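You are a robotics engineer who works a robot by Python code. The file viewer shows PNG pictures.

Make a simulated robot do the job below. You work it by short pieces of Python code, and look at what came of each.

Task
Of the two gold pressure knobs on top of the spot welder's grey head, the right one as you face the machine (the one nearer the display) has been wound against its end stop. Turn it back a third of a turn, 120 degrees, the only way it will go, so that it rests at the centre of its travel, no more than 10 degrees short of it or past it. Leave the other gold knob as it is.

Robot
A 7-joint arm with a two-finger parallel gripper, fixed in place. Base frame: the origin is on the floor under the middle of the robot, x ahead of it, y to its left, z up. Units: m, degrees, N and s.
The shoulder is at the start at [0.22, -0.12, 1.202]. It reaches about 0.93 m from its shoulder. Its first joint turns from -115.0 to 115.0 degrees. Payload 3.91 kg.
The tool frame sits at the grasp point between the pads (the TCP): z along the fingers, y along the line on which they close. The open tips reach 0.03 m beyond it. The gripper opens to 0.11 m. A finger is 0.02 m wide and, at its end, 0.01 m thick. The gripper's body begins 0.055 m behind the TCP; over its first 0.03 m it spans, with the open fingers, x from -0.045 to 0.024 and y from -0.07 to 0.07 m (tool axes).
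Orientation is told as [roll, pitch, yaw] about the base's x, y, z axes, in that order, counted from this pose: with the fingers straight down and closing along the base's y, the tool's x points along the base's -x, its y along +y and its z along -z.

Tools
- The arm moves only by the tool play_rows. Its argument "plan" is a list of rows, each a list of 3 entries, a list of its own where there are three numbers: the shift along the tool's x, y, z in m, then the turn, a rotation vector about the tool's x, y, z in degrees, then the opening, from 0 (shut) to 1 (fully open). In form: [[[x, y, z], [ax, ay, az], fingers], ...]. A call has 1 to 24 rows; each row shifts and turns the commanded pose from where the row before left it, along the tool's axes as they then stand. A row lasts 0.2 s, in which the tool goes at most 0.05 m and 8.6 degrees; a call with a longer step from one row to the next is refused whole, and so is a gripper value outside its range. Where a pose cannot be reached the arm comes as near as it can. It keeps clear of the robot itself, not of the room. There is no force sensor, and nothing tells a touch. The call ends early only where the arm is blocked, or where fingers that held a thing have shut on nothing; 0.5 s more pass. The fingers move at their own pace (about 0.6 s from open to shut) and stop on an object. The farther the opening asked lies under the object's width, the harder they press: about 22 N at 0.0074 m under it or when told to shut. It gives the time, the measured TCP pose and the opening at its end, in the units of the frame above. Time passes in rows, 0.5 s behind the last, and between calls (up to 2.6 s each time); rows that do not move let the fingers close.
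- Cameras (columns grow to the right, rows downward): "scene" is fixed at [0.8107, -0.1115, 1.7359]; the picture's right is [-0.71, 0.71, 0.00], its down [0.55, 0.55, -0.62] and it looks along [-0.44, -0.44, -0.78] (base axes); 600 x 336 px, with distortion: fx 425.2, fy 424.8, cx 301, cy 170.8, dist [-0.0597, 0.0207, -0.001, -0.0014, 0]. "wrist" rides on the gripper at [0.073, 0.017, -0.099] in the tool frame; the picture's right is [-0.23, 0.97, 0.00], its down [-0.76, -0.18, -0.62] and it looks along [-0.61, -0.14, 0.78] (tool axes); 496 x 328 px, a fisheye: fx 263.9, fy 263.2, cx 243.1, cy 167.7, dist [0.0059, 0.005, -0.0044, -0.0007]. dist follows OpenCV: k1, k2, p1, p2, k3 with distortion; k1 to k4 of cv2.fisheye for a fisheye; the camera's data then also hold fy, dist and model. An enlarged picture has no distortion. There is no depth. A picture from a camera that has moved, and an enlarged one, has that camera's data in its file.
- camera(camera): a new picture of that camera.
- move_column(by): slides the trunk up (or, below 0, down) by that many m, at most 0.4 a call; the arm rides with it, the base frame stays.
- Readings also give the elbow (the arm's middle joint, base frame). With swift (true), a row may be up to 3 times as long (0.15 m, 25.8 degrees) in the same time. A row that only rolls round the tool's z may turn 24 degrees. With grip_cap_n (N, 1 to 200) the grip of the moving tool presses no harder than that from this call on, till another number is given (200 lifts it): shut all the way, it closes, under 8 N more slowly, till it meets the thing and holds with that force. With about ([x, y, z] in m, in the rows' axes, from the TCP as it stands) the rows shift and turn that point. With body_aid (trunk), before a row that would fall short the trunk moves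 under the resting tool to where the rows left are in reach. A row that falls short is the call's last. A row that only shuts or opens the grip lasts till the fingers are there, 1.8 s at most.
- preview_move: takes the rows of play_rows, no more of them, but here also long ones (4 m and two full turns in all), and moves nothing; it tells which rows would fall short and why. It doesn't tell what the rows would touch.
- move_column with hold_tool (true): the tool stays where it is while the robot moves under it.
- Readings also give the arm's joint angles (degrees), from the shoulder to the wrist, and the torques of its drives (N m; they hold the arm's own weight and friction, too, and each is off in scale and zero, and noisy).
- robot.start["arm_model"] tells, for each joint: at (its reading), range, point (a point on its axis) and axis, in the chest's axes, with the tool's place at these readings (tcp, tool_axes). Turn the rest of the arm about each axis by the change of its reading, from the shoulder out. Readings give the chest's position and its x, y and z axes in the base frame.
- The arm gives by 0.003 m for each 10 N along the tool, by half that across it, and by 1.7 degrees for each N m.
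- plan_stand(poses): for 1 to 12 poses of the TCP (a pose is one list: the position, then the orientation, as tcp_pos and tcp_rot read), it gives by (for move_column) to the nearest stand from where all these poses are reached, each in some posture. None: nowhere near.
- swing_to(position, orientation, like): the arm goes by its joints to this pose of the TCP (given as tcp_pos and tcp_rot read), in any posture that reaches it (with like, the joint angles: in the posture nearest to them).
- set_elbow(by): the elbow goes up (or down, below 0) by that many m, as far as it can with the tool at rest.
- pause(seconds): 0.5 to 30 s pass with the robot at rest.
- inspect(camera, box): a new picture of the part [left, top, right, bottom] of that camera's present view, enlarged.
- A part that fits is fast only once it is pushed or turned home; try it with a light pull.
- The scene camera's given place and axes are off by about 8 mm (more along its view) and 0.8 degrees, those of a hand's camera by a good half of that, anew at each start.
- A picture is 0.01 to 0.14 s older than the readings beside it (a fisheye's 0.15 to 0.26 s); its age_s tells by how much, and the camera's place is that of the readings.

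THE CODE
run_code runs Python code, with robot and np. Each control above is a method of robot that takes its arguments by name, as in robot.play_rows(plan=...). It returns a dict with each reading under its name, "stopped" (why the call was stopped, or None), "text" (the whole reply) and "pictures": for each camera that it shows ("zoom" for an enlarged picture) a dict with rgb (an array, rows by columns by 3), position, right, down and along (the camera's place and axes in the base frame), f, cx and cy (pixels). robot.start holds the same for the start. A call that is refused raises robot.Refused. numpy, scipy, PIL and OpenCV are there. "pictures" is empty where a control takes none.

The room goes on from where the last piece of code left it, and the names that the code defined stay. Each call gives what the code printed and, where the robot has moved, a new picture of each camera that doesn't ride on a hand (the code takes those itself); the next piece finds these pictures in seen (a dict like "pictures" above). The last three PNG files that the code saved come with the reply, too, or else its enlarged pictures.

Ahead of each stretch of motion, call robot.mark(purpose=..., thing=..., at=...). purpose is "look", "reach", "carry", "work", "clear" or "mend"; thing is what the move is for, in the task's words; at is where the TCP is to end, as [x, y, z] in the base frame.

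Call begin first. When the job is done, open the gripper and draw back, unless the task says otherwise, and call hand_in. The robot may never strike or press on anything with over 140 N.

Request:
begin()

```text
The code runs in /workdir/runs/start0.
clock: 0.0
tcp_pos: [0.3677, -0.4176, 1.3285]
tcp_rot: [0.0, 0.1, -0.1]
width: 0.1101
joint angles: [64.4, -6.5, 0.8, 111.7, 0.0, 74.8, -63.6]
joint torques: [0.22, -6.85, -0.42, -7.91, -0.13, -0.1, 0.0]
elbow: [0.2187, -0.1162, 1.5873]
trunk travel left (down, up): [-0.777, 0.213]
chest position: [0.2205, -0.0011, 1.2016]
chest axes: [[1.0, 0.0, -0.0005], [0.0, 1.0, 0.0008], [0.0005, -0.0008, 1.0]]
at 0 s; pictures: scene
```

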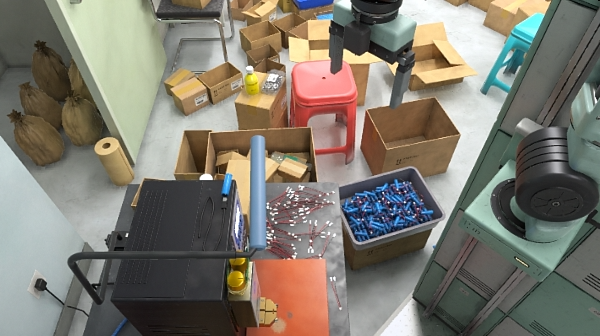

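```python
print({k:v for k,v in robot.start.items() if k not in('pictures',)})
p=robot.start['pictures']['scene']
print({k:v for k,v in p.items() if k!='rgb'})
from PIL import Image
def save(p,n,s=1):
    im=Image.fromarray(np.asarray(p['rgb']).astype(np.uint8))
    if s!=1: im=im.resize((im.width*s,im.height*s),Image.LANCZOS)
    im.save(n)
z=robot.inspect(camera='scene',box=[190,230,290,330])
z1=z['pictures']['zoom'];save(z1,'z1.png');print({k:v for k,v in z1.items() if k!='rgb'},z1['rgb'].shape)
save(p,'s.png',2)
w=robot.camera(camera='wrist')['pictures']['wrist'];save(w,'w.png',2);print({k:v for k,v in w.items() if k!='rgb'})
```

```text
{'stopped': None, 'text': 'clock: 0.0\ntcp_pos: [0.3677, -0.4176, 1.3285]\ntcp_rot: [0.0, 0.1, -0.1]\nwidth: 0.1101\njoint angles: [64.4, -6.5, 0.8, 111.7, 0.0, 74.8, -63.6]\njoint torques: [0.22, -6.85, -0.42, -7.91, -0.13, -0.1, 0.0]\nelbow: [0.2187, -0.1162, 1.5873]\ntrunk travel left (down, up): [-0.777, 0.213]\nchest position: [0.2205, -0.0011, 1.2016]\nchest axes: [[1.0, 0.0, -0.0005], [0.0, 1.0, 0.0008], [0.0005, -0.0008, 1.0]]', 'clock': 0.0, 'tcp_pos': [0.3677, -0.4176, 1.3285], 'tcp_rot': [0.0, 0.1, -0.1], 'width': 0.1101, 'joint angles': [64.4, -6.5, 0.8, 111.7, 0.0, 74.8, -63.6], 'joint torques': [0.22, -6.85, -0.42, -7.91, -0.13, -0.1, 0.0], 'elbow': [0.2187, -0.1162, 1.5873], 'trunk travel left (down, up)': [-0.777, 0.213], 'chest position': [0.2205, -0.0011, 1.2016], 'chest axes': [[1.0, 0.0, -0.0005], [0.0, 1.0, 0.0008], [0.0005, -0.0008, 1.0]], 'arm_model': {'at': [64.45, -6.52, 0.82, 111.7, 0.03, 74.78, -63.56], 'range': [[-112.0, 112.0], [-18.0, 155.0], [-147.0, 147.0], [2.0, 147.0], [-164.0, 164.0], [-115.0, 115.0], [-172.0, 172.0]], 'point': [[-0.0006, -0.1192, -0.0996], [-0.0006, -0.1191, 0.0004], [-0.0063, -0.1073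, 0.1141], [-0.0027, -0.1136, 0.3839], [0.0481, -0.2161, 0.3923], [0.1467, -0.4152, 0.3322], [0.1467, -0.4153, 0.2622]], 'axis': [[0.0005, -0.0008, -1.0], [0.9022, 0.4314, 0.0001], [-0.0495, 0.1032, 0.9934], [0.8959, 0.4442, -0.0015], [0.4284, -0.8651, -0.261], [0.896, 0.4441, -0.0011], [-0.0003, -0.0018, -1.0]], 'slides': [False, False, False, False, False, False, False], 'tcp': [0.1467, -0.4155, 0.1272], 'tool_axes': [[-1.0, 0.0012, 0.0003], [0.0012, 1.0, -0.0018], [-0.0003, -0.0018, -1.0]]}}
{'position': array([ 0.8107, -0.1115,  1.7359]), 'right': array([-0.7069,  0.7073,  0.    ]), 'down': array([ 0.5535,  0.5533, -0.6225]), 'along': array([-0.4403, -0.4401, -0.7826]), 'f': 425.2, 'cx': 301.0, 'cy': 170.8, 'fy': 424.8, 'dist': array([-0.0597,  0.0207, -0.001 , -0.0014,  0.    ]), 'model': 'radial', 'age_s': 0.086}
{'position': array([ 0.8107, -0.1115,  1.7359]), 'right': array([-0.7069,  0.7073,  0.    ]), 'down': array([ 0.5535,  0.5533, -0.6225]), 'along': array([-0.4403, -0.4401, -0.7826]), 'f': 1384.2, 'cx': 500.5, 'cy': -193.4, 'age_s': 0.086} (332, 600, 3)
{'position': array([ 0.296 , -0.4009,  1.4262]), 'right': array([ 2.279e-01,  9.737e-01, -9.000e-04]), 'down': array([ 0.7623, -0.1778,  0.6224]), 'along': array([ 0.6058, -0.1425, -0.7827]), 'f': 263.9, 'cx': 243.1, 'cy': 167.7, 'fy': 263.2, 'dist': array([ 0.0059,  0.005 , -0.0044, -0.0007]), 'model': 'fisheye', 'age_s': 0.197}
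at 0 s; pictures: z1.png, s.png, w.png
```

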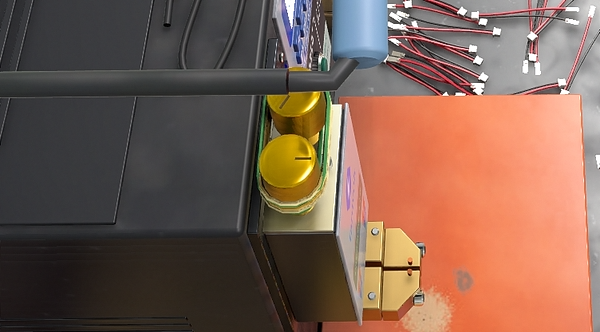

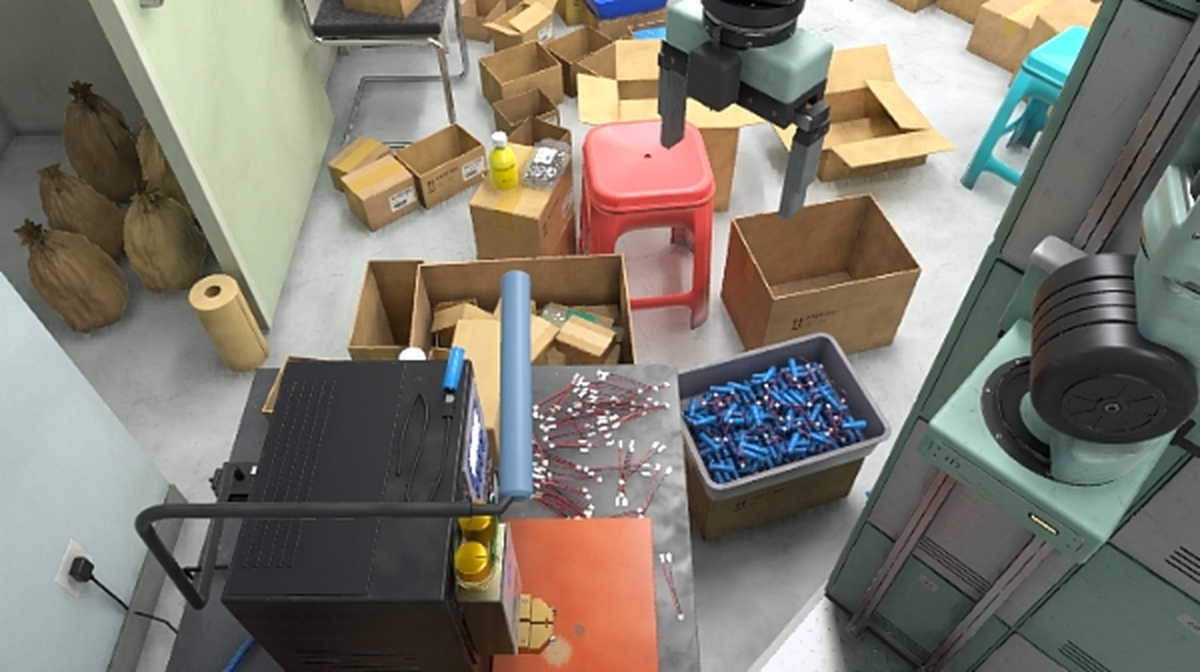

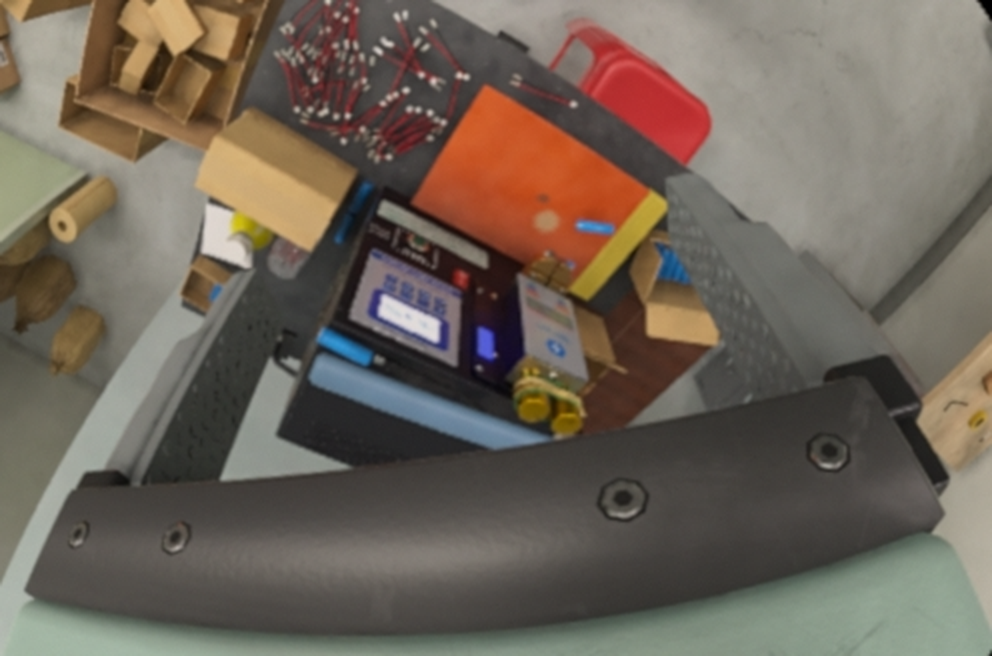

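```python
s0=p;w0=w
zs=robot.inspect(camera='scene',box=[195,245,285,301])['pictures']['zoom'];save(zs,'z1.png',2);print({k:v for k,v in zs.items() if k!='rgb'},zs['rgb'].shape)
zw=robot.inspect(camera='wrist',box=[232,170,314,224])['pictures']['zoom'];save(zw,'z2.png',2);print({k:v for k,v in zw.items() if k!='rgb'},zw['rgb'].shape)
zw2=robot.inspect(camera='wrist',box=[130,90,340,240])['pictures']['zoom'];save(zw2,'z3.png',2);print({k:v for k,v in zw2.items() if k!='rgb'},zw2['rgb'].shape)
```

```text
{'position': array([ 0.8107, -0.1115,  1.7359]), 'right': array([-0.7069,  0.7073,  0.    ]), 'down': array([ 0.5535,  0.5533, -0.6225]), 'along': array([-0.4403, -0.4401, -0.7826]), 'f': 2472.3, 'cx': 657.2, 'cy': -433.1, 'age_s': 0.086} (332, 600, 3)
{'position': array([ 0.296 , -0.4009,  1.4262]), 'right': array([ 2.279e-01,  9.737e-01, -9.000e-04]), 'down': array([ 0.7623, -0.1778,  0.6224]), 'along': array([ 0.6058, -0.1425, -0.7827]), 'f': 1539.6, 'cx': 65.7, 'cy': 69.8, 'age_s': 0.197} (496, 496, 3)
{'position': array([ 0.296 , -0.4009,  1.4262]), 'right': array([ 2.279e-01,  9.737e-01, -9.000e-04]), 'down': array([ 0.7623, -0.1778,  0.6224]), 'along': array([ 0.6058, -0.1425, -0.7827]), 'f': 572.0, 'cx': 269.0, 'cy': 254.6, 'age_s': 0.197} (496, 496, 3)
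at 0 s; pictures: z1.png, z2.png, z3.png
```

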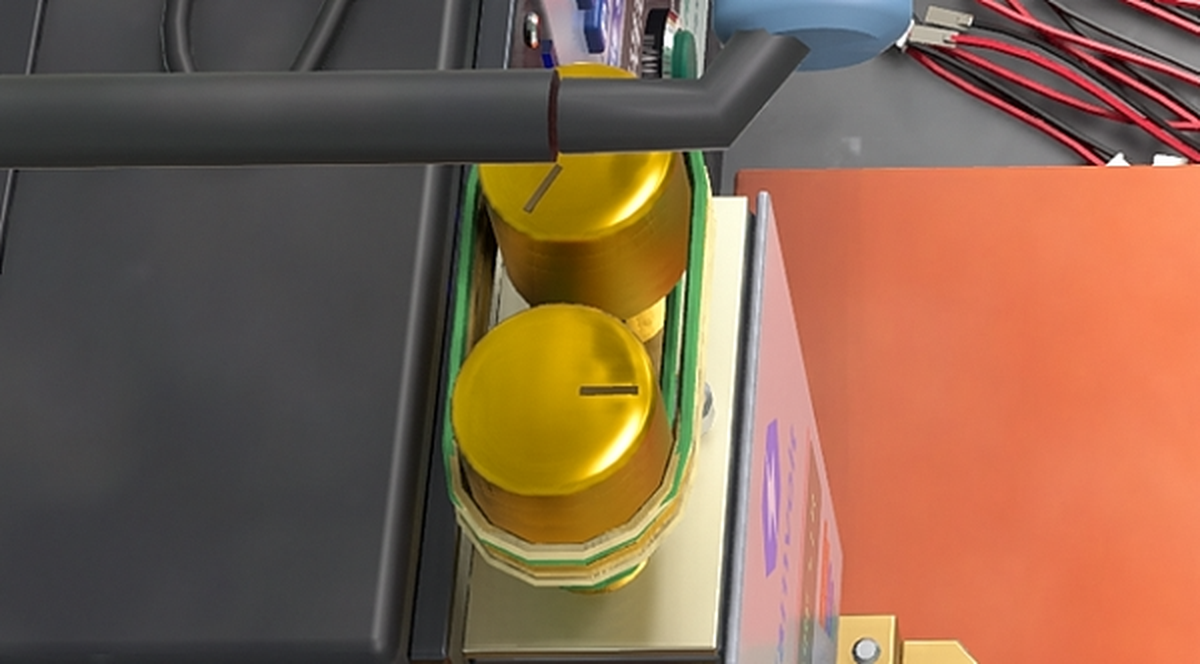

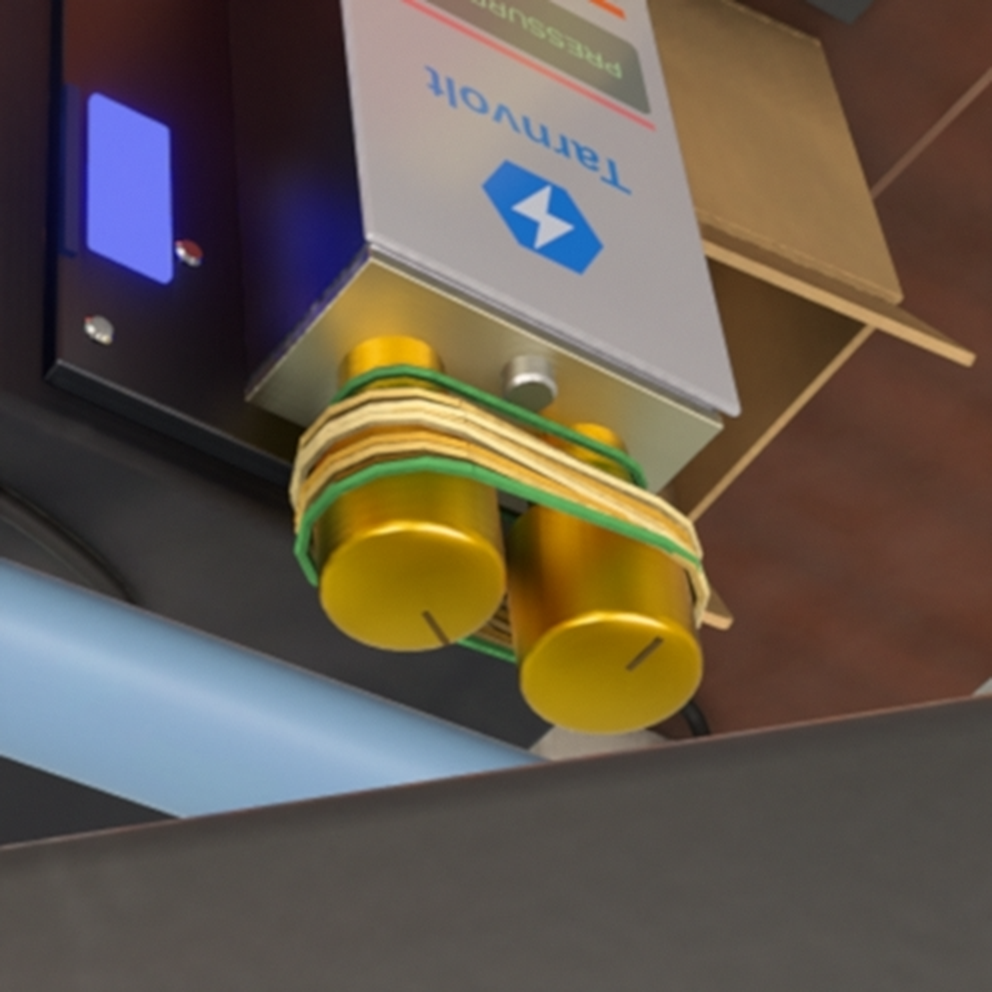

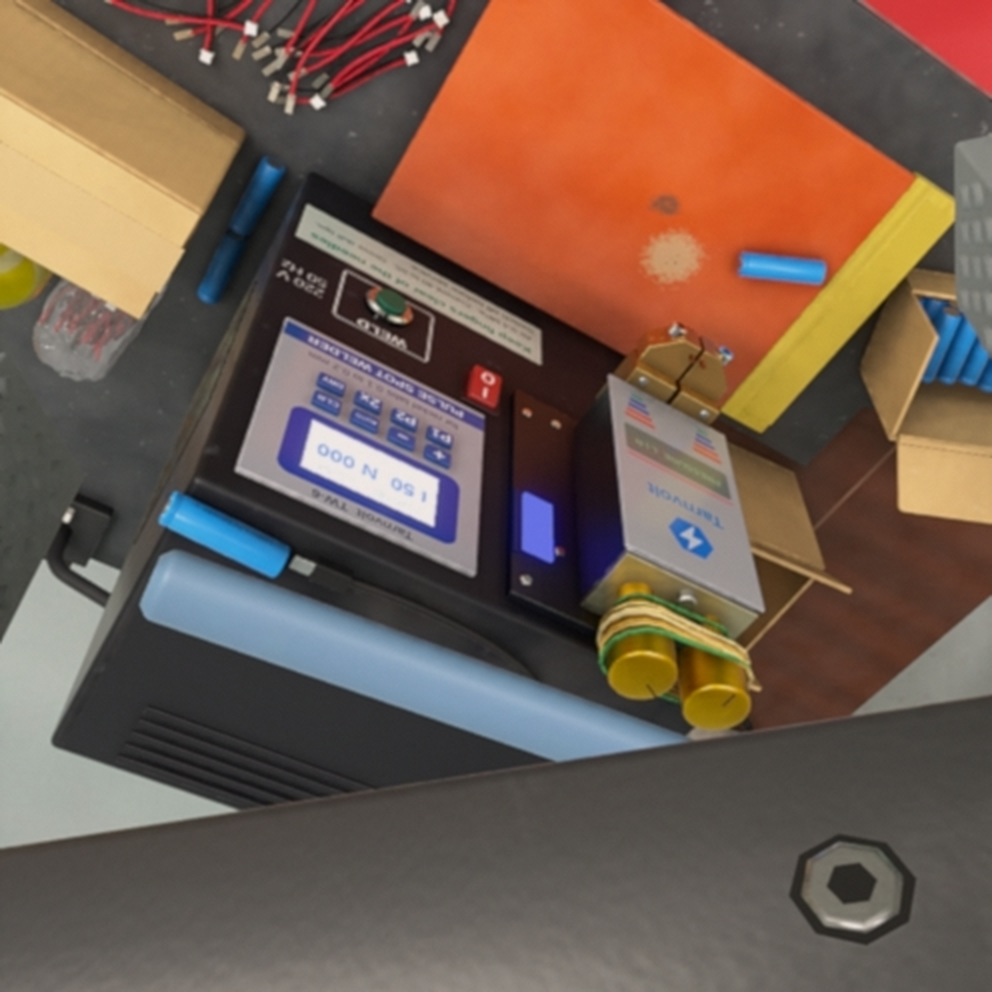

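```python
import cv2
def ray(p,u,v,s=1):
    u=(u+0.5)/s-0.5; v=(v+0.5)/s-0.5
    f=p['f'];fy=p.get('fy',f)
    if 'dist' in p and p.get('dist') is not None:
        K=np.array([[f,0,p['cx']],[0,fy,p['cy']],[0,0,1.]])
        pts=np.array([[[u,v]]],float)
        if p['model']=='fisheye': x,y=cv2.fisheye.undistortPoints(pts,K,np.array(p['dist']))[0,0]
        else: x,y=cv2.undistortPoints(pts,K,np.array(p['dist']))[0,0]
    else: x=(u-p['cx'])/f;y=(v-p['cy'])/fy
    d=x*np.array(p['right'])+y*np.array(p['down'])+np.array(p['along'])
    return np.array(p['position']),d/np.linalg.norm(d)
def tri(*rs):
    A=np.zeros((3,3));b=np.zeros(3)
    for o,d in rs:
        M=np.eye(3)-np.outer(d,d);A+=M;b+=M@o
    x=np.linalg.solve(A,b)
    return x,[round(float(np.linalg.norm(np.cross(x-o,d))),4) for o,d in rs]
def onz(r,z):
    o,d=r;return o+d*(z-o[2])/d[2]
np.set_printoptions(precision=4,suppress=True)
P={'Lc':((553,399),(611,672)),'Lmark_in':((581,390),(629,668)),'Lmark_out':((638,390),(661,639)),'Rmark_in':((558,167),(426,612)),'Rmark_out':((528,211),(447,643)),
'head FR':((747,198),(372,258)),'head FL':((715,650),(722,426))}
for k,(a,b) in P.items(): print(k,tri(ray(zs,*a,2),ray(zw,*b,2)))
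print('lamp far end',tri(ray(s0,515,275,2),ray(zw2,152,585,2)))
print('pen far end',tri(ray(s0,457,350,2),ray(zw2,168,508,2)))
print('pen near end',tri(ray(s0,452,388,2),ray(zw2,284,562,2)))
print('orange corner',tri(ray(s0,652,519,2),ray(w0,485,85,2)))
print('orange corner2',tri(ray(zs,738,171,2),ray(zw2,373,216,2)))
print('welder back corner',tri(ray(s0,287,362,2),ray(zw2,53,743,2)))
za=robot.inspect(camera='scene',box=[180,125,320,265])['pictures']['zoom'];save(za,'z1.png',2)
zb=robot.inspect(camera='scene',box=[50,200,290,336])['pictures']['zoom'];save(zb,'z2.png',2)
zc=robot.inspect(camera='wrist',box=[140,150,230,240])['pictures']['zoom'];save(zc,'z3.png',2)
```

```text
Lc (array([ 0.6813, -0.4033,  1.0842]), [0.0094, 0.0094])
Lmark_in (array([ 0.6782, -0.4004,  1.0868]), [0.0093, 0.0093])
Lmark_out (array([ 0.6726, -0.3946,  1.0868]), [0.0092, 0.0092])
Rmark_in (array([ 0.6581, -0.4299,  1.0861]), [0.0096, 0.0096])
Rmark_out (array([ 0.6657, -0.4277,  1.0864]), [0.0097, 0.0097])
head FR (array([ 0.6285, -0.4299,  1.0334]), [0.0096, 0.0096])
head FL (array([ 0.6799, -0.3777,  1.0343]), [0.0093, 0.0093])
lamp far end (array([ 0.4904, -0.5548,  1.1699]), [0.011, 0.011])
pen far end (array([ 0.5397, -0.6025,  1.059 ]), [0.0112, 0.0112])
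pen near end (array([ 0.5749, -0.5662,  1.0624]), [0.0108, 0.0108])
orange corner (array([ 0.4209, -0.425 ,  0.7552]), [0.0098, 0.0098])
orange corner2 (array([ 0.5558, -0.556 ,  0.7654]), [0.0117, 0.0117])
welder back corner (array([ 0.6684, -0.7226,  1.0507]), [0.013, 0.013])
at 0 s; pictures: z1.png, z2.png, z3.png
```

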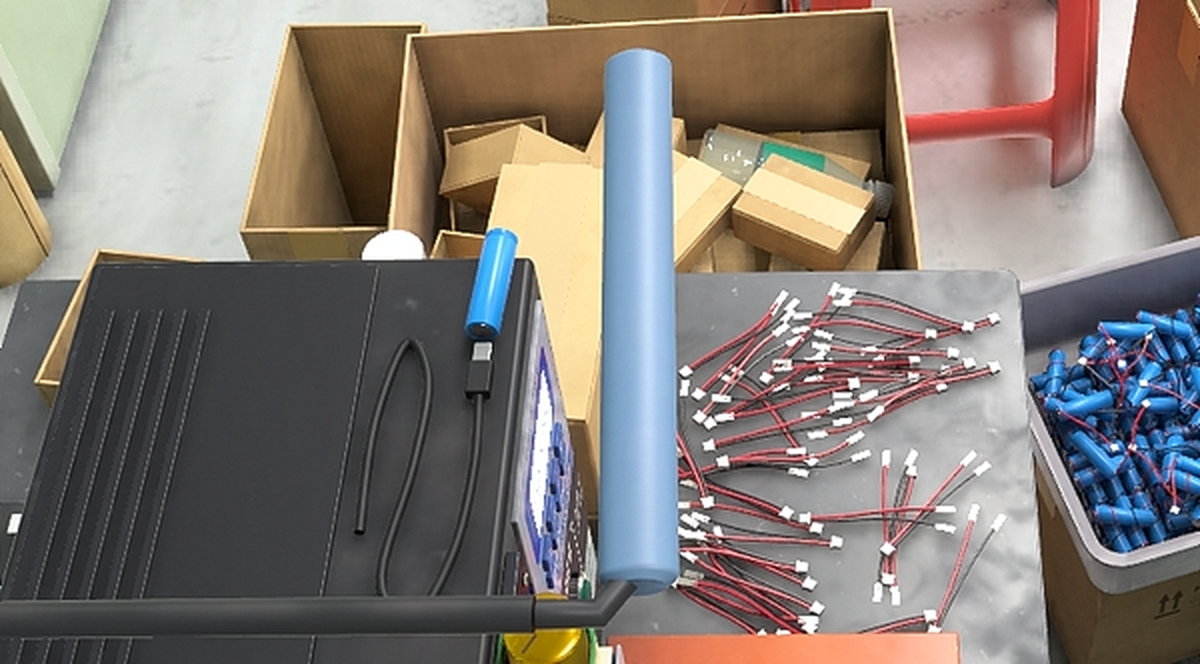

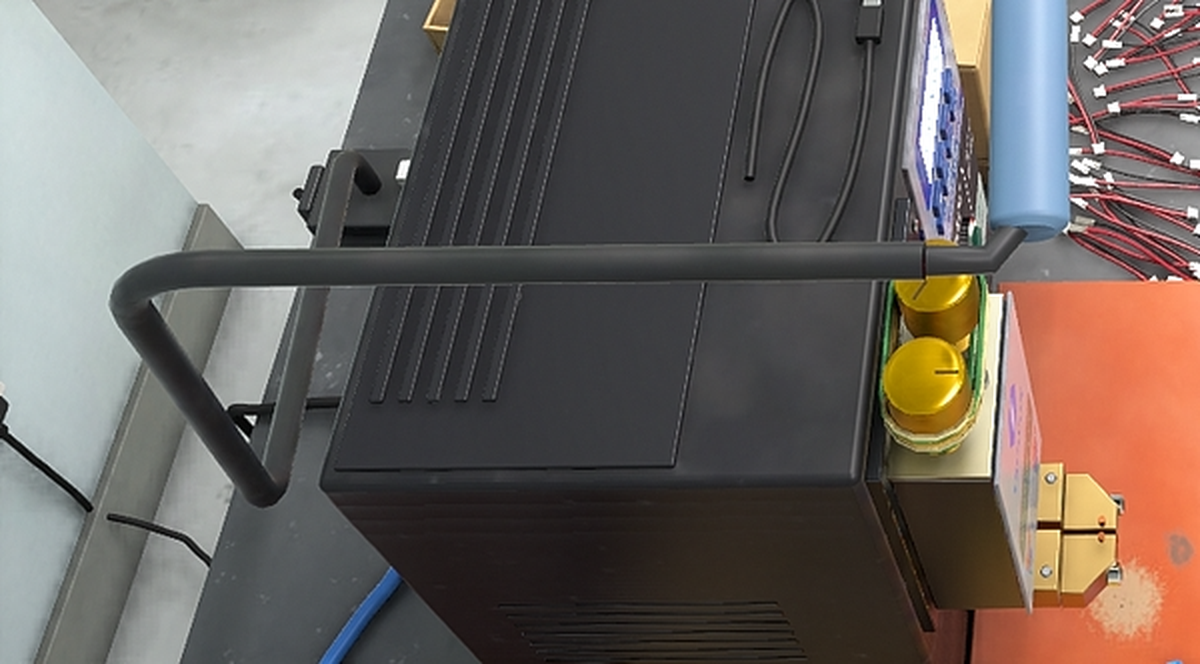

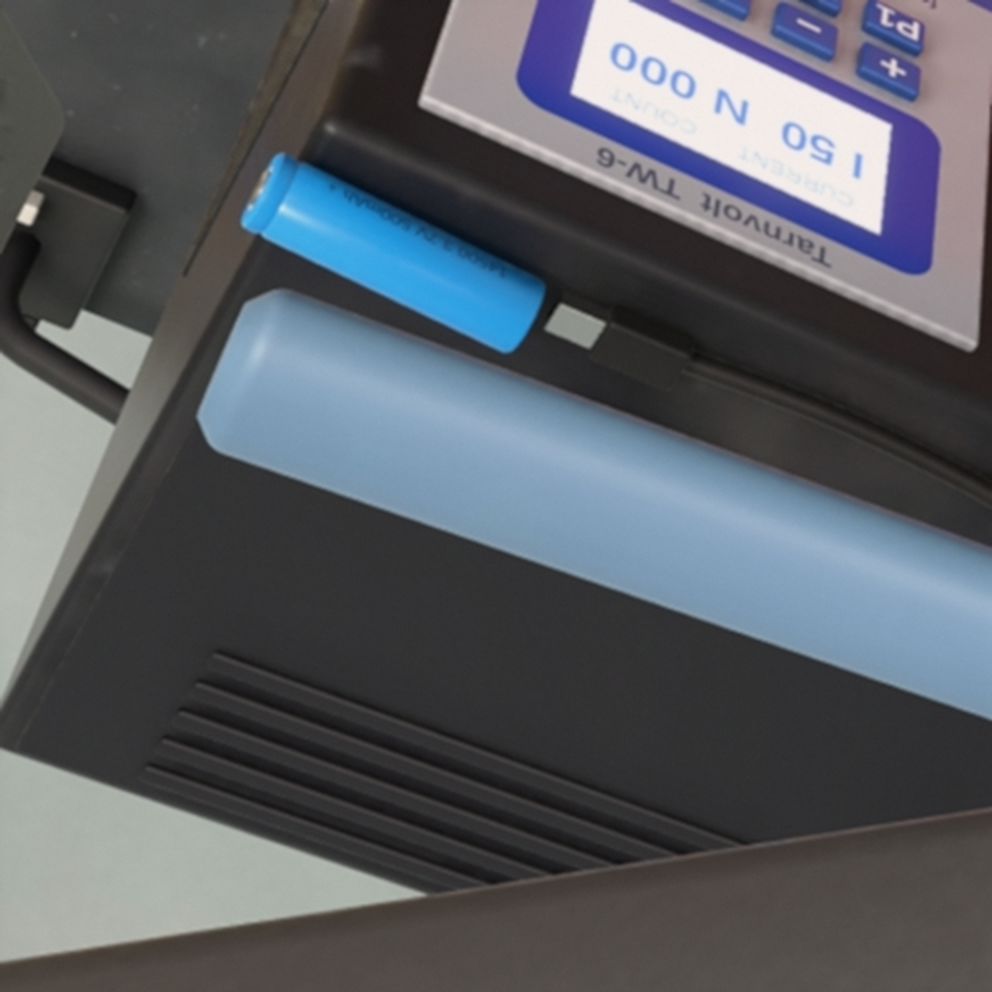

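```python
zg=robot.inspect(camera='scene',box=[310,0,440,115])['pictures']['zoom'];save(zg,'z1.png',2)
zf1=robot.inspect(camera='wrist',box=[310,70,450,210])['pictures']['zoom'];save(zf1,'z2.png',2)
zf2=robot.inspect(camera='wrist',box=[30,115,170,255])['pictures']['zoom'];save(zf2,'z3.png',2)
def proj(p,X,s=1):
    X=np.atleast_2d(X)-np.array(p['position'])
    c=np.stack([X@np.array(p['right']),X@np.array(p['down']),X@np.array(p['along'])],1)
    f=p['f'];fy=p.get('fy',f)
    K=np.array([[f,0,p['cx']],[0,fy,p['cy']],[0,0,1.]])
    if p.get('dist') is not None:
        if p['model']=='fisheye': uv=cv2.fisheye.projectPoints(c[None],np.zeros(3),np.zeros(3),K,np.array(p['dist']))[0][0]
        else: uv=cv2.projectPoints(c,np.zeros(3),np.zeros(3),K,np.array(p['dist']))[0][:,0]
    else: uv=np.stack([c[:,0]/c[:,2]*f+p['cx'],c[:,1]/c[:,2]*fy+p['cy']],1)
    return (uv+0.5)*s-0.5
from scipy.spatial.transform import Rotation as Rot
R0=np.diag([-1.,1,-1])
def Rof(rpy): return Rot.from_euler('xyz',rpy,degrees=True).as_matrix()@R0
def rpyof(R): return Rot.from_matrix(R@R0.T).as_euler('xyz',degrees=True)
T0=np.array(robot.start['tcp_pos']);Rs=Rof(robot.start['tcp_rot'])
for x in(-.01,.01):
  for y in(-.065,-.055,.055,.065):
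    X=T0+Rs@np.array([x,y,.03]);print(x,y,proj(zg,X,2),proj(zf1,X,2),proj(zf2,X,2))
```

```text
-0.01 -0.065 [[326.6186 383.896 ]] [[-794.434  657.772]] [[877.647  359.8895]]
-0.01 -0.055 [[352.0781 399.332 ]] [[-722.5788  643.8059]] [[948.4524 346.1274]]
-0.01 0.055 [[655.1576 583.0883]] [[160.9743 472.0738]] [[1819.0954  176.9046]]
-0.01 0.065 [[684.9912 601.1764]] [[250.8568 454.6038]] [[1907.6647  159.6898]]
0.01 -0.065 [[372.9694 353.5989]] [[-870.7245  528.5518]] [[802.4713 232.5573]]
0.01 -0.055 [[398.4021 368.6513]] [[-793.6806  512.1952]] [[878.3894 216.4398]]
0.01 0.055 [[700.8539 547.6575]] [[162.8729 309.1173]] [[1820.9663   16.3291]]
0.01 0.065 [[730.5949 565.2598]] [[261.1453 288.2539]] [[1917.8028   -4.2294]]
at 0 s; pictures: z1.png, z2.png, z3.png
```

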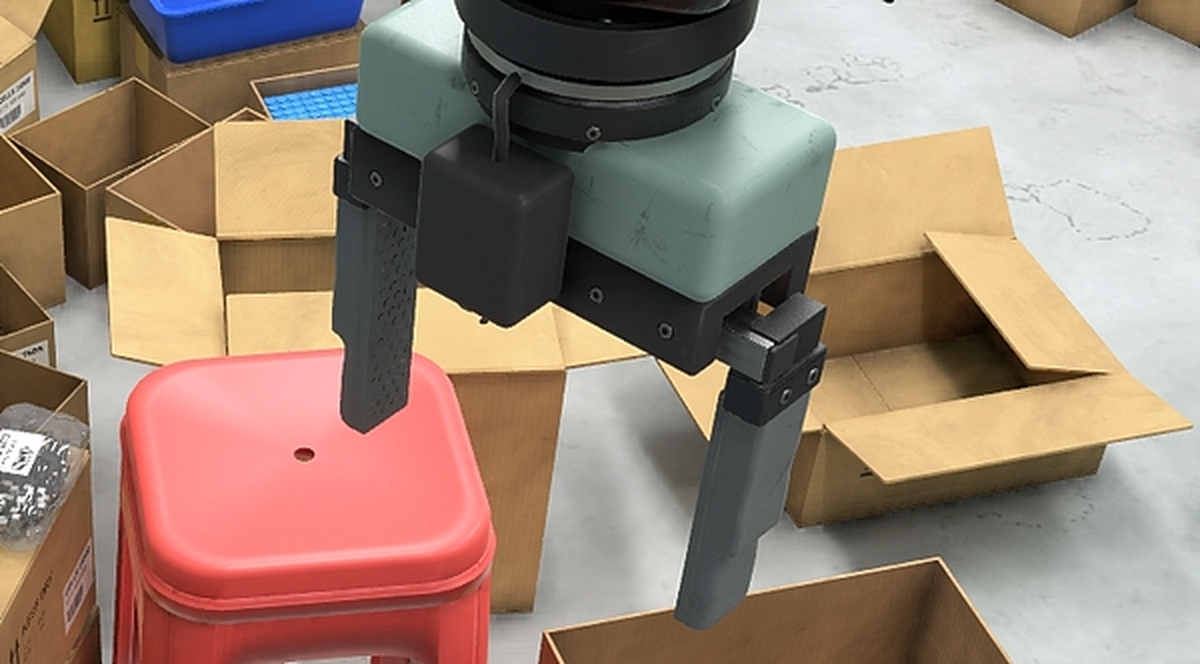

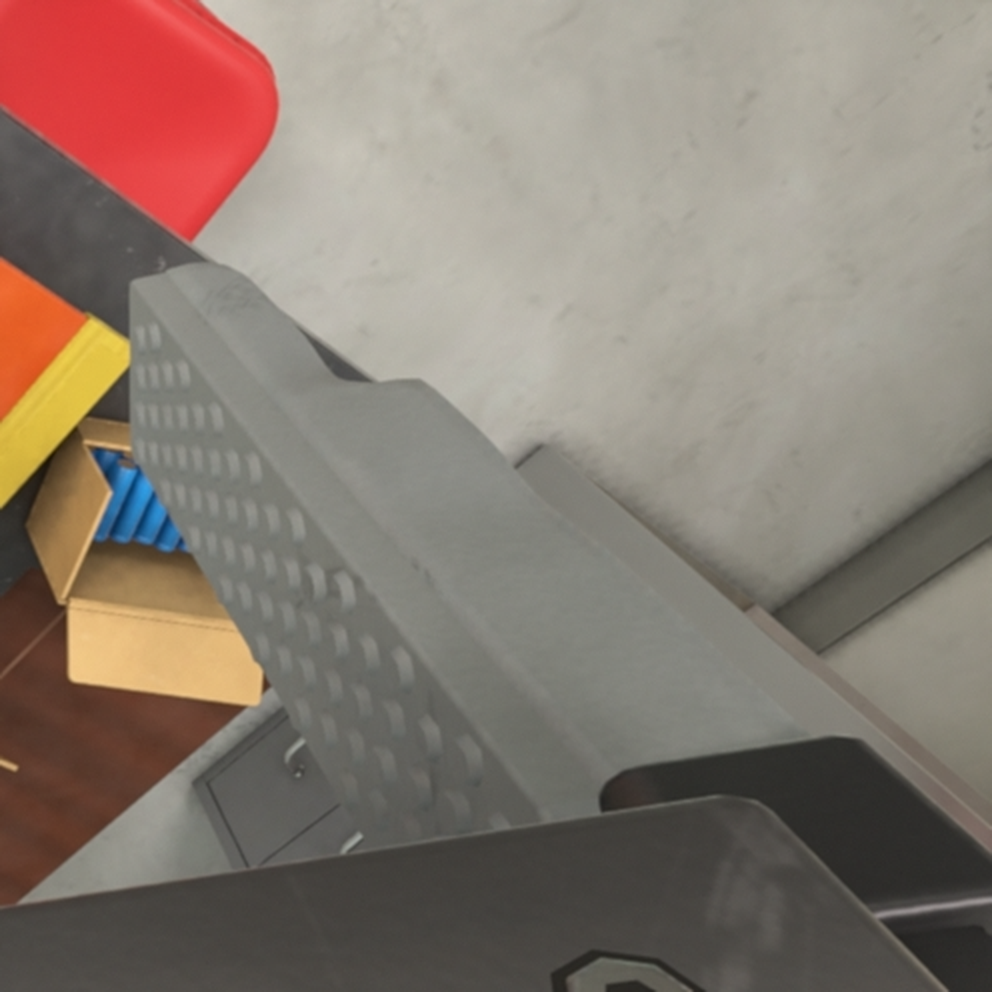

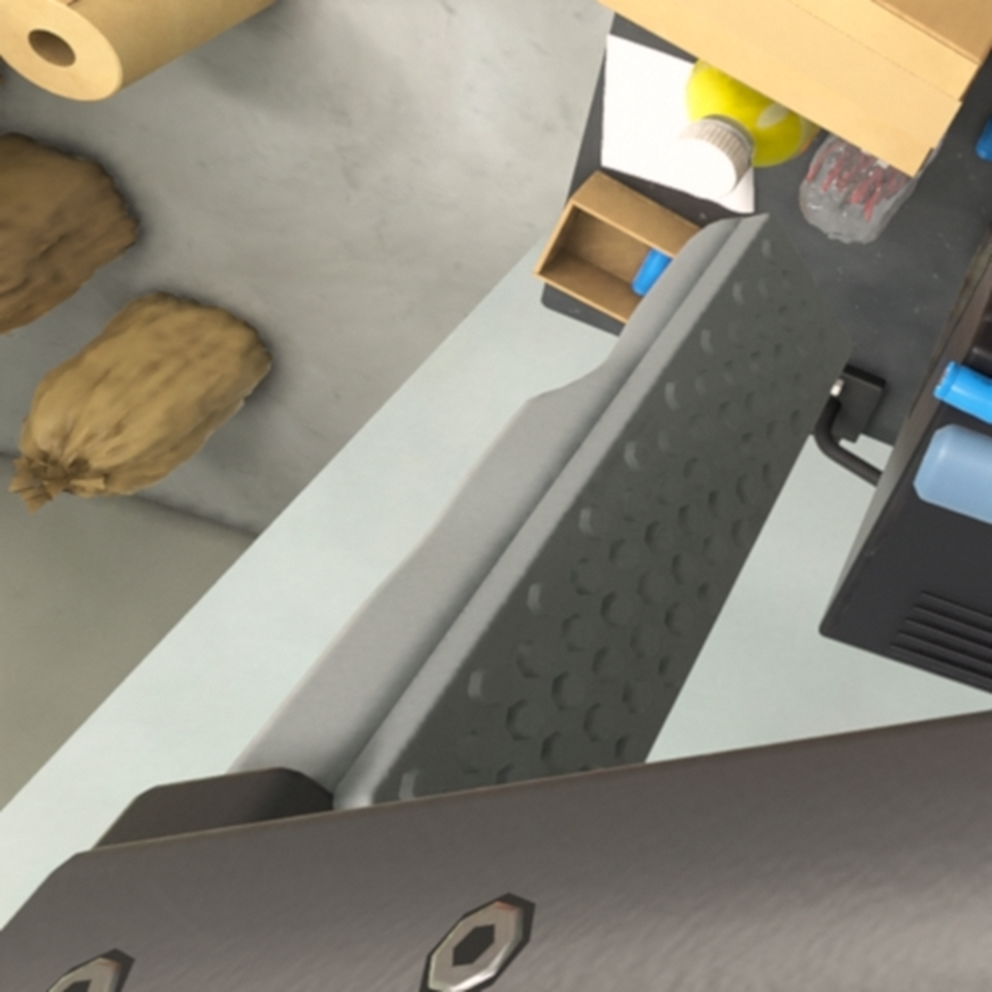

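```python
from scipy.optimize import least_squares
def isscene(p): return np.allclose(p['position'],s0['position'],atol=1e-3)
def corr(p,c):
    c=c[:6] if isscene(p) else c[6:12]
    R=np.stack([p['right'],p['down'],p['along']],1)
    R2=R@Rot.from_rotvec(c[3:6]).as_matrix()
    q=dict(p);q['position']=np.array(p['position'])+R@c[:3];q['right'],q['down'],q['along']=R2.T
    return q
def tp(x,y,z=.03): return T0+Rs@np.array([x,y,z])
known=[(zg,(364,434),tp(-.01,-.055)),(zg,(406,405),tp(.01,-.055)),(zg,(675,616),tp(-.01,.055)),
(zf1,(131,280),tp(.01,.055)),(zf1,(131,452),tp(-.01,.055)),(zf2,(768,213),tp(.01,-.055)),(zf2,(853,345),tp(-.01,-.055))]
ties={k:[(zs,a),(zw,b)] for k,(a,b) in P.items() if k!='Lc'}
ties['orange1']=[(s0,(652,519)),(w0,(485,85))]
ties['orange2']=[(zs,(738,171)),(zw2,(373,216))]
ties['wback']=[(za,(96,264)),(zw2,(53,743))]
def res(c):
    r=[]
    for p,uv,X in known:
        o,d=ray(corr(p,c),*uv,2);r+=list(np.cross(X-o,d)/0.0007)
    for k,obs in ties.items():
        rs=[ray(corr(p,c),*uv,2) for p,uv in obs];X,_=tri(*rs)
        for (o,d),(p,uv) in zip(rs,obs):
            sg=np.hypot(np.linalg.norm(X-o)/p['f']*1.0,0.0004)
            r+=list(np.cross(X-o,d)/sg)
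    r+=list(c/np.array([.005,.005,.008,.009,.009,.009,.003,.003,.005,.005,.005,.005]))
    return np.array(r)
sol=least_squares(res,np.zeros(12),x_scale=.005);C=sol.x
print(C[:3],np.degrees(C[3:6]),C[6:9],np.degrees(C[9:]),sol.cost);print(sol.fun[:21].reshape(-1,3))
def T(*obs): return tri(*[ray(corr(p,C),*uv,2) for p,uv in obs])
for k,o in ties.items(): print(k,T(*o))
```

```text
[-0.0027 -0.0037  0.0077] [ 0.6863 -0.1219  0.5307] [ 0.0071 -0.0004  0.0111] [-0.0091  0.179   0.1288] 11.36015431237391
[[ 0.0458  0.2779 -0.2721]
 [-0.0874 -1.1826  1.0552]
 [ 0.245   0.8028 -0.6938]
 [ 0.2416 -0.3007  0.0259]
 [ 0.1406  0.7265  0.2883]
 [-0.845  -0.6487  0.0406]
 [-0.1539  0.4397 -0.3807]]
Lmark_in (array([ 0.671 , -0.4018,  1.0971]), [0.0, 0.0])
Lmark_out (array([ 0.6655, -0.3961,  1.0971]), [0.0, 0.0])
Rmark_in (array([ 0.6515, -0.4301,  1.097 ]), [0.0001, 0.0001])
Rmark_out (array([ 0.6589, -0.428 ,  1.0971]), [0.0001, 0.0001])
head FR (array([ 0.6226, -0.4298,  1.0476]), [0.0, 0.0])
head FL (array([ 0.6726, -0.3799,  1.047 ]), [0.0001, 0.0001])
orange1 (array([ 0.4242, -0.4231,  0.7937]), [0.0008, 0.0008])
orange2 (array([ 0.5525, -0.5493,  0.7979]), [0.0, 0.0])
wback (array([ 0.6624, -0.7133,  1.0637]), [0.0004, 0.0004])
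at 0 s; pictures: none, as the robot has not moved
```

```python
def R_(p,uv): return ray(corr(p,C),*uv,2)
def fitcirc(obs,z):
    X=np.array([onz(R_(p,uv),z)[:2] for p,uv in obs])
    s=least_squares(lambda c:np.linalg.norm(X-c[:2],axis=1)-c[2],[*X.mean(0),.015]);return s.x,s.fun
zk=1.097
print('L scene',fitcirc([(zs,u) for u in[(453,402),(553,304),(654,395),(553,495)]],zk))
print('L wrist',fitcirc([(zw,u) for u in[(521,682),(615,612),(702,662),(605,733)]],zk))
print('R wrist',fitcirc([(zw,u) for u in[(321,590),(415,522),(505,580),(410,650)]],zk))
print('R scene',fitcirc([(zs,u) for u in[(480,165),(575,241),(672,156),(585,63)]],zk))
K=np.array([*fitcirc([(zw,u) for u in[(321,590),(415,522),(505,580),(410,650)]],zk)[0][:2],zk])
A=np.array([1,1,0])/2**.5;F=np.array([-1,1,0])/2**.5;Z=np.array([0,0,1.]);M=np.stack([A,F,Z],1)
def kf(X): return M.T@(X-K)
for k,o in ties.items(): print(k,kf(T(*o)[0]))
edges=[(za,(604,70)),(za,(598,560)),(za,(672,70)),(za,(679,560)),(zc,(300,293)),(zc,(990,546)),(zc,(230,455)),(zc,(990,718)),(zw,(0,557)),(zw,(540,757)),(zw,(0,755)),(zw,(183,817))]
def cylres(c,edges):
    p0=K+M@np.array([0,c[0],c[1]]);ax=M@np.array([1,c[2],c[3]])
    r=[]
    for p,uv in edges:
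        o,d=R_(p,uv);n=np.cross(d,ax);n/=np.linalg.norm(n);r.append(abs((p0-o)@n)-c[4])
    return r
s=least_squares(cylres,[.03,.085,0,0,.017],args=(edges,));print('lamp head',s.x,s.fun)
zl=K[2]+s.x[1]
for n,uv in dict(far=(638,60),near=(638,578),joint=(628,588),bend=(598,613),ring=(533,613),armL=(0,620),armLt=(0,601),armLb=(0,639)).items():
    print(n,[kf(onz(R_(za,uv),zl+dz)) for dz in(0,.01,.02,.04)])
print('welder top front edge',kf(onz(R_(zs,(400,640)),1.0637)),kf(onz(R_(za,(530,262)),1.0637)),kf(onz(R_(zb,(322,488)),1.0637)))
for n,uv in dict(a=(410,340),b=(380,590),c=(440,592),d=(360,530),e=(480,395),f=(482,330),g=(502,232)).items(): print(n,kf(onz(R_(za,uv),1.067)))
```

```text
L scene (array([ 0.6744, -0.4036,  0.0139]), array([-0.0001,  0.0001, -0.0001,  0.0001]))
L wrist (array([ 0.6717, -0.4045,  0.0139]), array([ 0., -0.,  0., -0.]))
R wrist (array([ 0.6457, -0.431 ,  0.0139]), array([-0.,  0., -0.,  0.]))
R scene (array([ 0.648 , -0.4302,  0.0138]), array([-0.0002,  0.0002, -0.0002,  0.0001]))
Lmark_in [0.0386 0.0028 0.0001]
Lmark_out [0.0387 0.0106 0.0001]
Rmark_in [ 0.0048 -0.0035  0.    ]
Rmark_out [ 0.0115 -0.0072  0.0001]
head FR [-0.0155  0.0172 -0.0494]
head FL [ 0.0552  0.0171 -0.05  ]
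orange1 [-0.151   0.1622 -0.3033]
orange2 [-0.1495 -0.0177 -0.2991]
wback [-0.1877 -0.2115 -0.0333]
lamp head [ 0.0392  0.0815  0.0592 -0.0009  0.0112] [ 0.0016  0.0014  0.0017  0.0014 -0.0009 -0.0006 -0.0006 -0.0008 -0.0008
 -0.0008 -0.0007 -0.0009]
far [array([-0.1947,  0.0277,  0.0815]), array([-0.1851,  0.0291,  0.0915]), array([-0.1755,  0.0305,  0.1015]), array([-0.1564,  0.0334,  0.1215])]
near [array([0.0278, 0.0407, 0.0815]), array([0.0333, 0.0419, 0.0915]), array([0.0389, 0.043 , 0.1015]), array([0.05  , 0.0454, 0.1215])]
joint [array([0.0312, 0.0378, 0.0815]), array([0.0367, 0.039 , 0.0915]), array([0.0422, 0.0402, 0.1015]), array([0.0532, 0.0427, 0.1215])]
bend [array([0.0398, 0.0291, 0.0815]), array([0.0451, 0.0305, 0.0915]), array([0.0504, 0.0319, 0.1015]), array([0.0611, 0.0347, 0.1215])]
ring [array([0.0396, 0.009 , 0.0815]), array([0.0449, 0.0108, 0.0915]), array([0.0502, 0.0126, 0.1015]), array([0.0609, 0.0161, 0.1215])]
armL [array([ 0.0403, -0.1549,  0.0815]), array([ 0.0456, -0.1502,  0.0915]), array([ 0.0509, -0.1454,  0.1015]), array([ 0.0616, -0.136 ,  0.1215])]
armLt [array([ 0.0338, -0.1566,  0.0815]), array([ 0.0392, -0.1518,  0.0915]), array([ 0.0446, -0.1471,  0.1015]), array([ 0.0555, -0.1376,  0.1215])]
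armLb [array([ 0.0467, -0.1532,  0.0815]), array([ 0.052 , -0.1485,  0.0915]), array([ 0.0572, -0.1438,  0.1015]), array([ 0.0676, -0.1344,  0.1215])]
welder top front edge [ 0.0602 -0.0248 -0.0333] [-0.187  -0.0276 -0.0333] [ 0.0636 -0.2101 -0.0333]
a [-0.1446 -0.0723 -0.03  ]
b [-0.03   -0.0686 -0.03  ]
c [-0.029  -0.0461 -0.03  ]
d [-0.0557 -0.0798 -0.03  ]
e [-0.1172 -0.0407 -0.03  ]
f [-0.1493 -0.0434 -0.03  ]
g [-0.2008 -0.0404 -0.03  ]
at 0 s; pictures: none, as the robot has not moved
```

```python
from PIL import ImageDraw
import itertools
def fitrim(obs):
    def r(c): return [np.linalg.norm(onz(R_(p,uv),c[2])[:2]-c[:2])-c[3] for p,uv in obs]
    s=least_squares(r,[.66,-.42,1.095,.014]);return s.x,s.fun
rimR=[(zw,u) for u in[(321,590),(415,522),(505,580),(410,650)]]+[(zs,u) for u in[(480,165),(575,241),(672,156),(585,63)]]
rimL=[(zs,u) for u in[(453,402),(553,304),(654,395),(553,495)]]+[(zw,u) for u in[(521,682),(615,612),(702,662),(605,733)]]
print(fitrim(rimR),fitrim(rimL))
K=fitrim(rimR)[0][:3];KL=fitrim(rimL)[0][:3];print(kf(KL))
def boxedges(b):
    c=list(itertools.product(*b));return [(np.array(p),np.array(q)) for p,q in itertools.combinations(c,2) if sum(x!=y for x,y in zip(p,q))==1]
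def overlay(p,Tp,R,boxes,cyls,name,s=2):
    im=Image.fromarray(np.asarray(p['rgb']).astype(np.uint8));im=im.resize((im.width*s,im.height*s),Image.LANCZOS);d=ImageDraw.Draw(im);q=corr(p,C)
    for b,col in zip(boxes,itertools.cycle(['yellow','cyan','magenta','lime','white'])):
        for a,e in boxedges(b):
            uv=proj(q,np.array([Tp+R@(a+(e-a)*t) for t in np.linspace(0,1,6)]),s);d.line([tuple(x) for x in uv],fill=col)
    for r,z in cyls:
        uv=proj(q,np.array([Tp+R@np.array([r*np.cos(t),r*np.sin(t),z]) for t in np.linspace(0,2*np.pi,40)]),s);d.line([tuple(x) for x in uv],fill='red')
    im.save(name)
boxes=[[(-.024,.024),(-.055,.055),(-.078,-.055)],[(-.03,.03),(-.058,.058),(-.108,-.078)],[(-.05,-.03),(-.017,.017),(-.108,-.068)],[(-.01,.01),(.055,.07),(-.055,.005)],[(-.01,.01),(-.07,-.055),(-.055,.005)]]
overlay(zg,T0,Rs,boxes,[(.035,-.11),(.04,-.135)],'z1.png')
```

```text
(array([ 0.6476, -0.4312,  1.0952,  0.0139]), array([ 0.    ,  0.0001, -0.0001,  0.0001, -0.0002,  0.0002, -0.0002,
        0.0001])) (array([ 0.674 , -0.4045,  1.095 ,  0.014 ]), array([-0.0002,  0.0001, -0.0001,  0.0002,  0.0001, -0.0001,  0.    ,
       -0.    ]))
[ 0.0375  0.0001 -0.0002]
at 0 s; pictures: z1.png
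```

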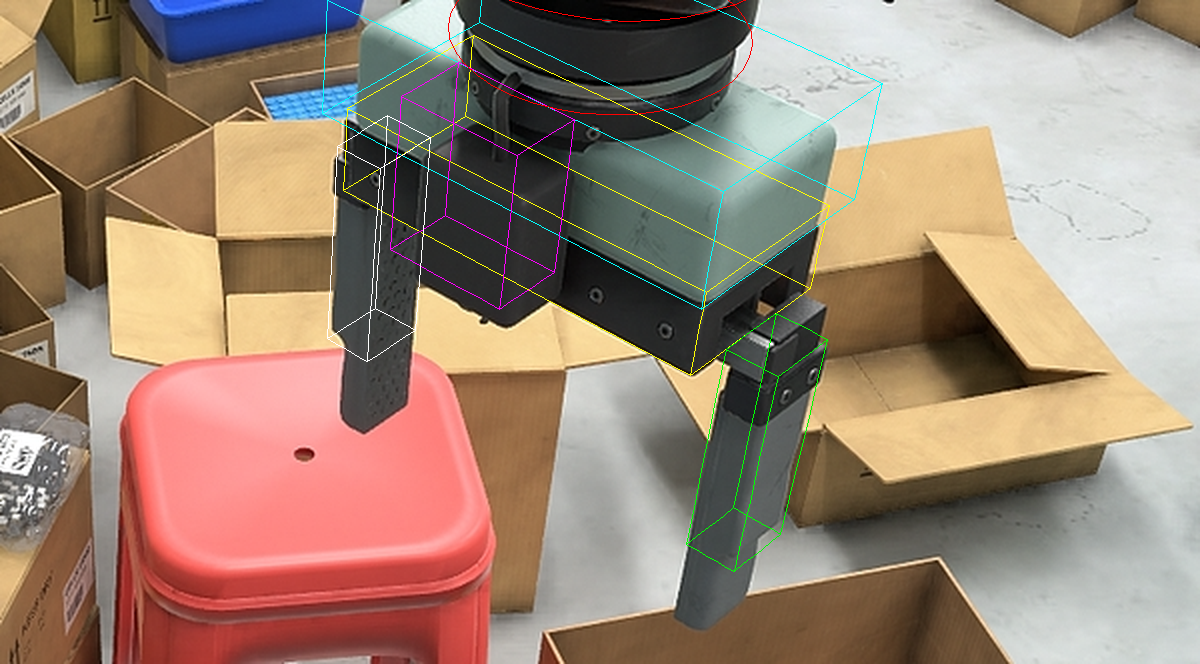

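```python
zs2=robot.inspect(camera='scene',box=[218,252,256,296])['pictures']['zoom'];save(zs2,'z1.png',3)
zw3=robot.inspect(camera='wrist',box=[250,178,296,222])['pictures']['zoom'];save(zw3,'z2.png',2)
def line2(pa,ua,ub,pb,vs):
    o,d1=R_(pa,ua);_,d2=R_(pa,ub);n=np.cross(d1,d2)
    for v in vs:
        o2,d=R_(pb,v);print(kf(o2+d*((o-o2)@n)/(d@n)))
print('front green');line2(zs,(701,200),(686,430),zw,[(470,470),(520,490),(600,521),(690,558)])
print('back green');line2(zs,(470,200),(449,430),zw,[(465,641),(512,655)])
```

```text
front green
[-0.0005  0.0169 -0.0103]
[ 0.0089  0.0169 -0.0109]
[ 0.0243  0.0169 -0.0123]
[ 0.042   0.017  -0.0133]
back green
[ 0.0228 -0.0164 -0.0127]
[ 0.0324 -0.0165 -0.0143]
at 0 s; pictures: z1.png, z2.png
```

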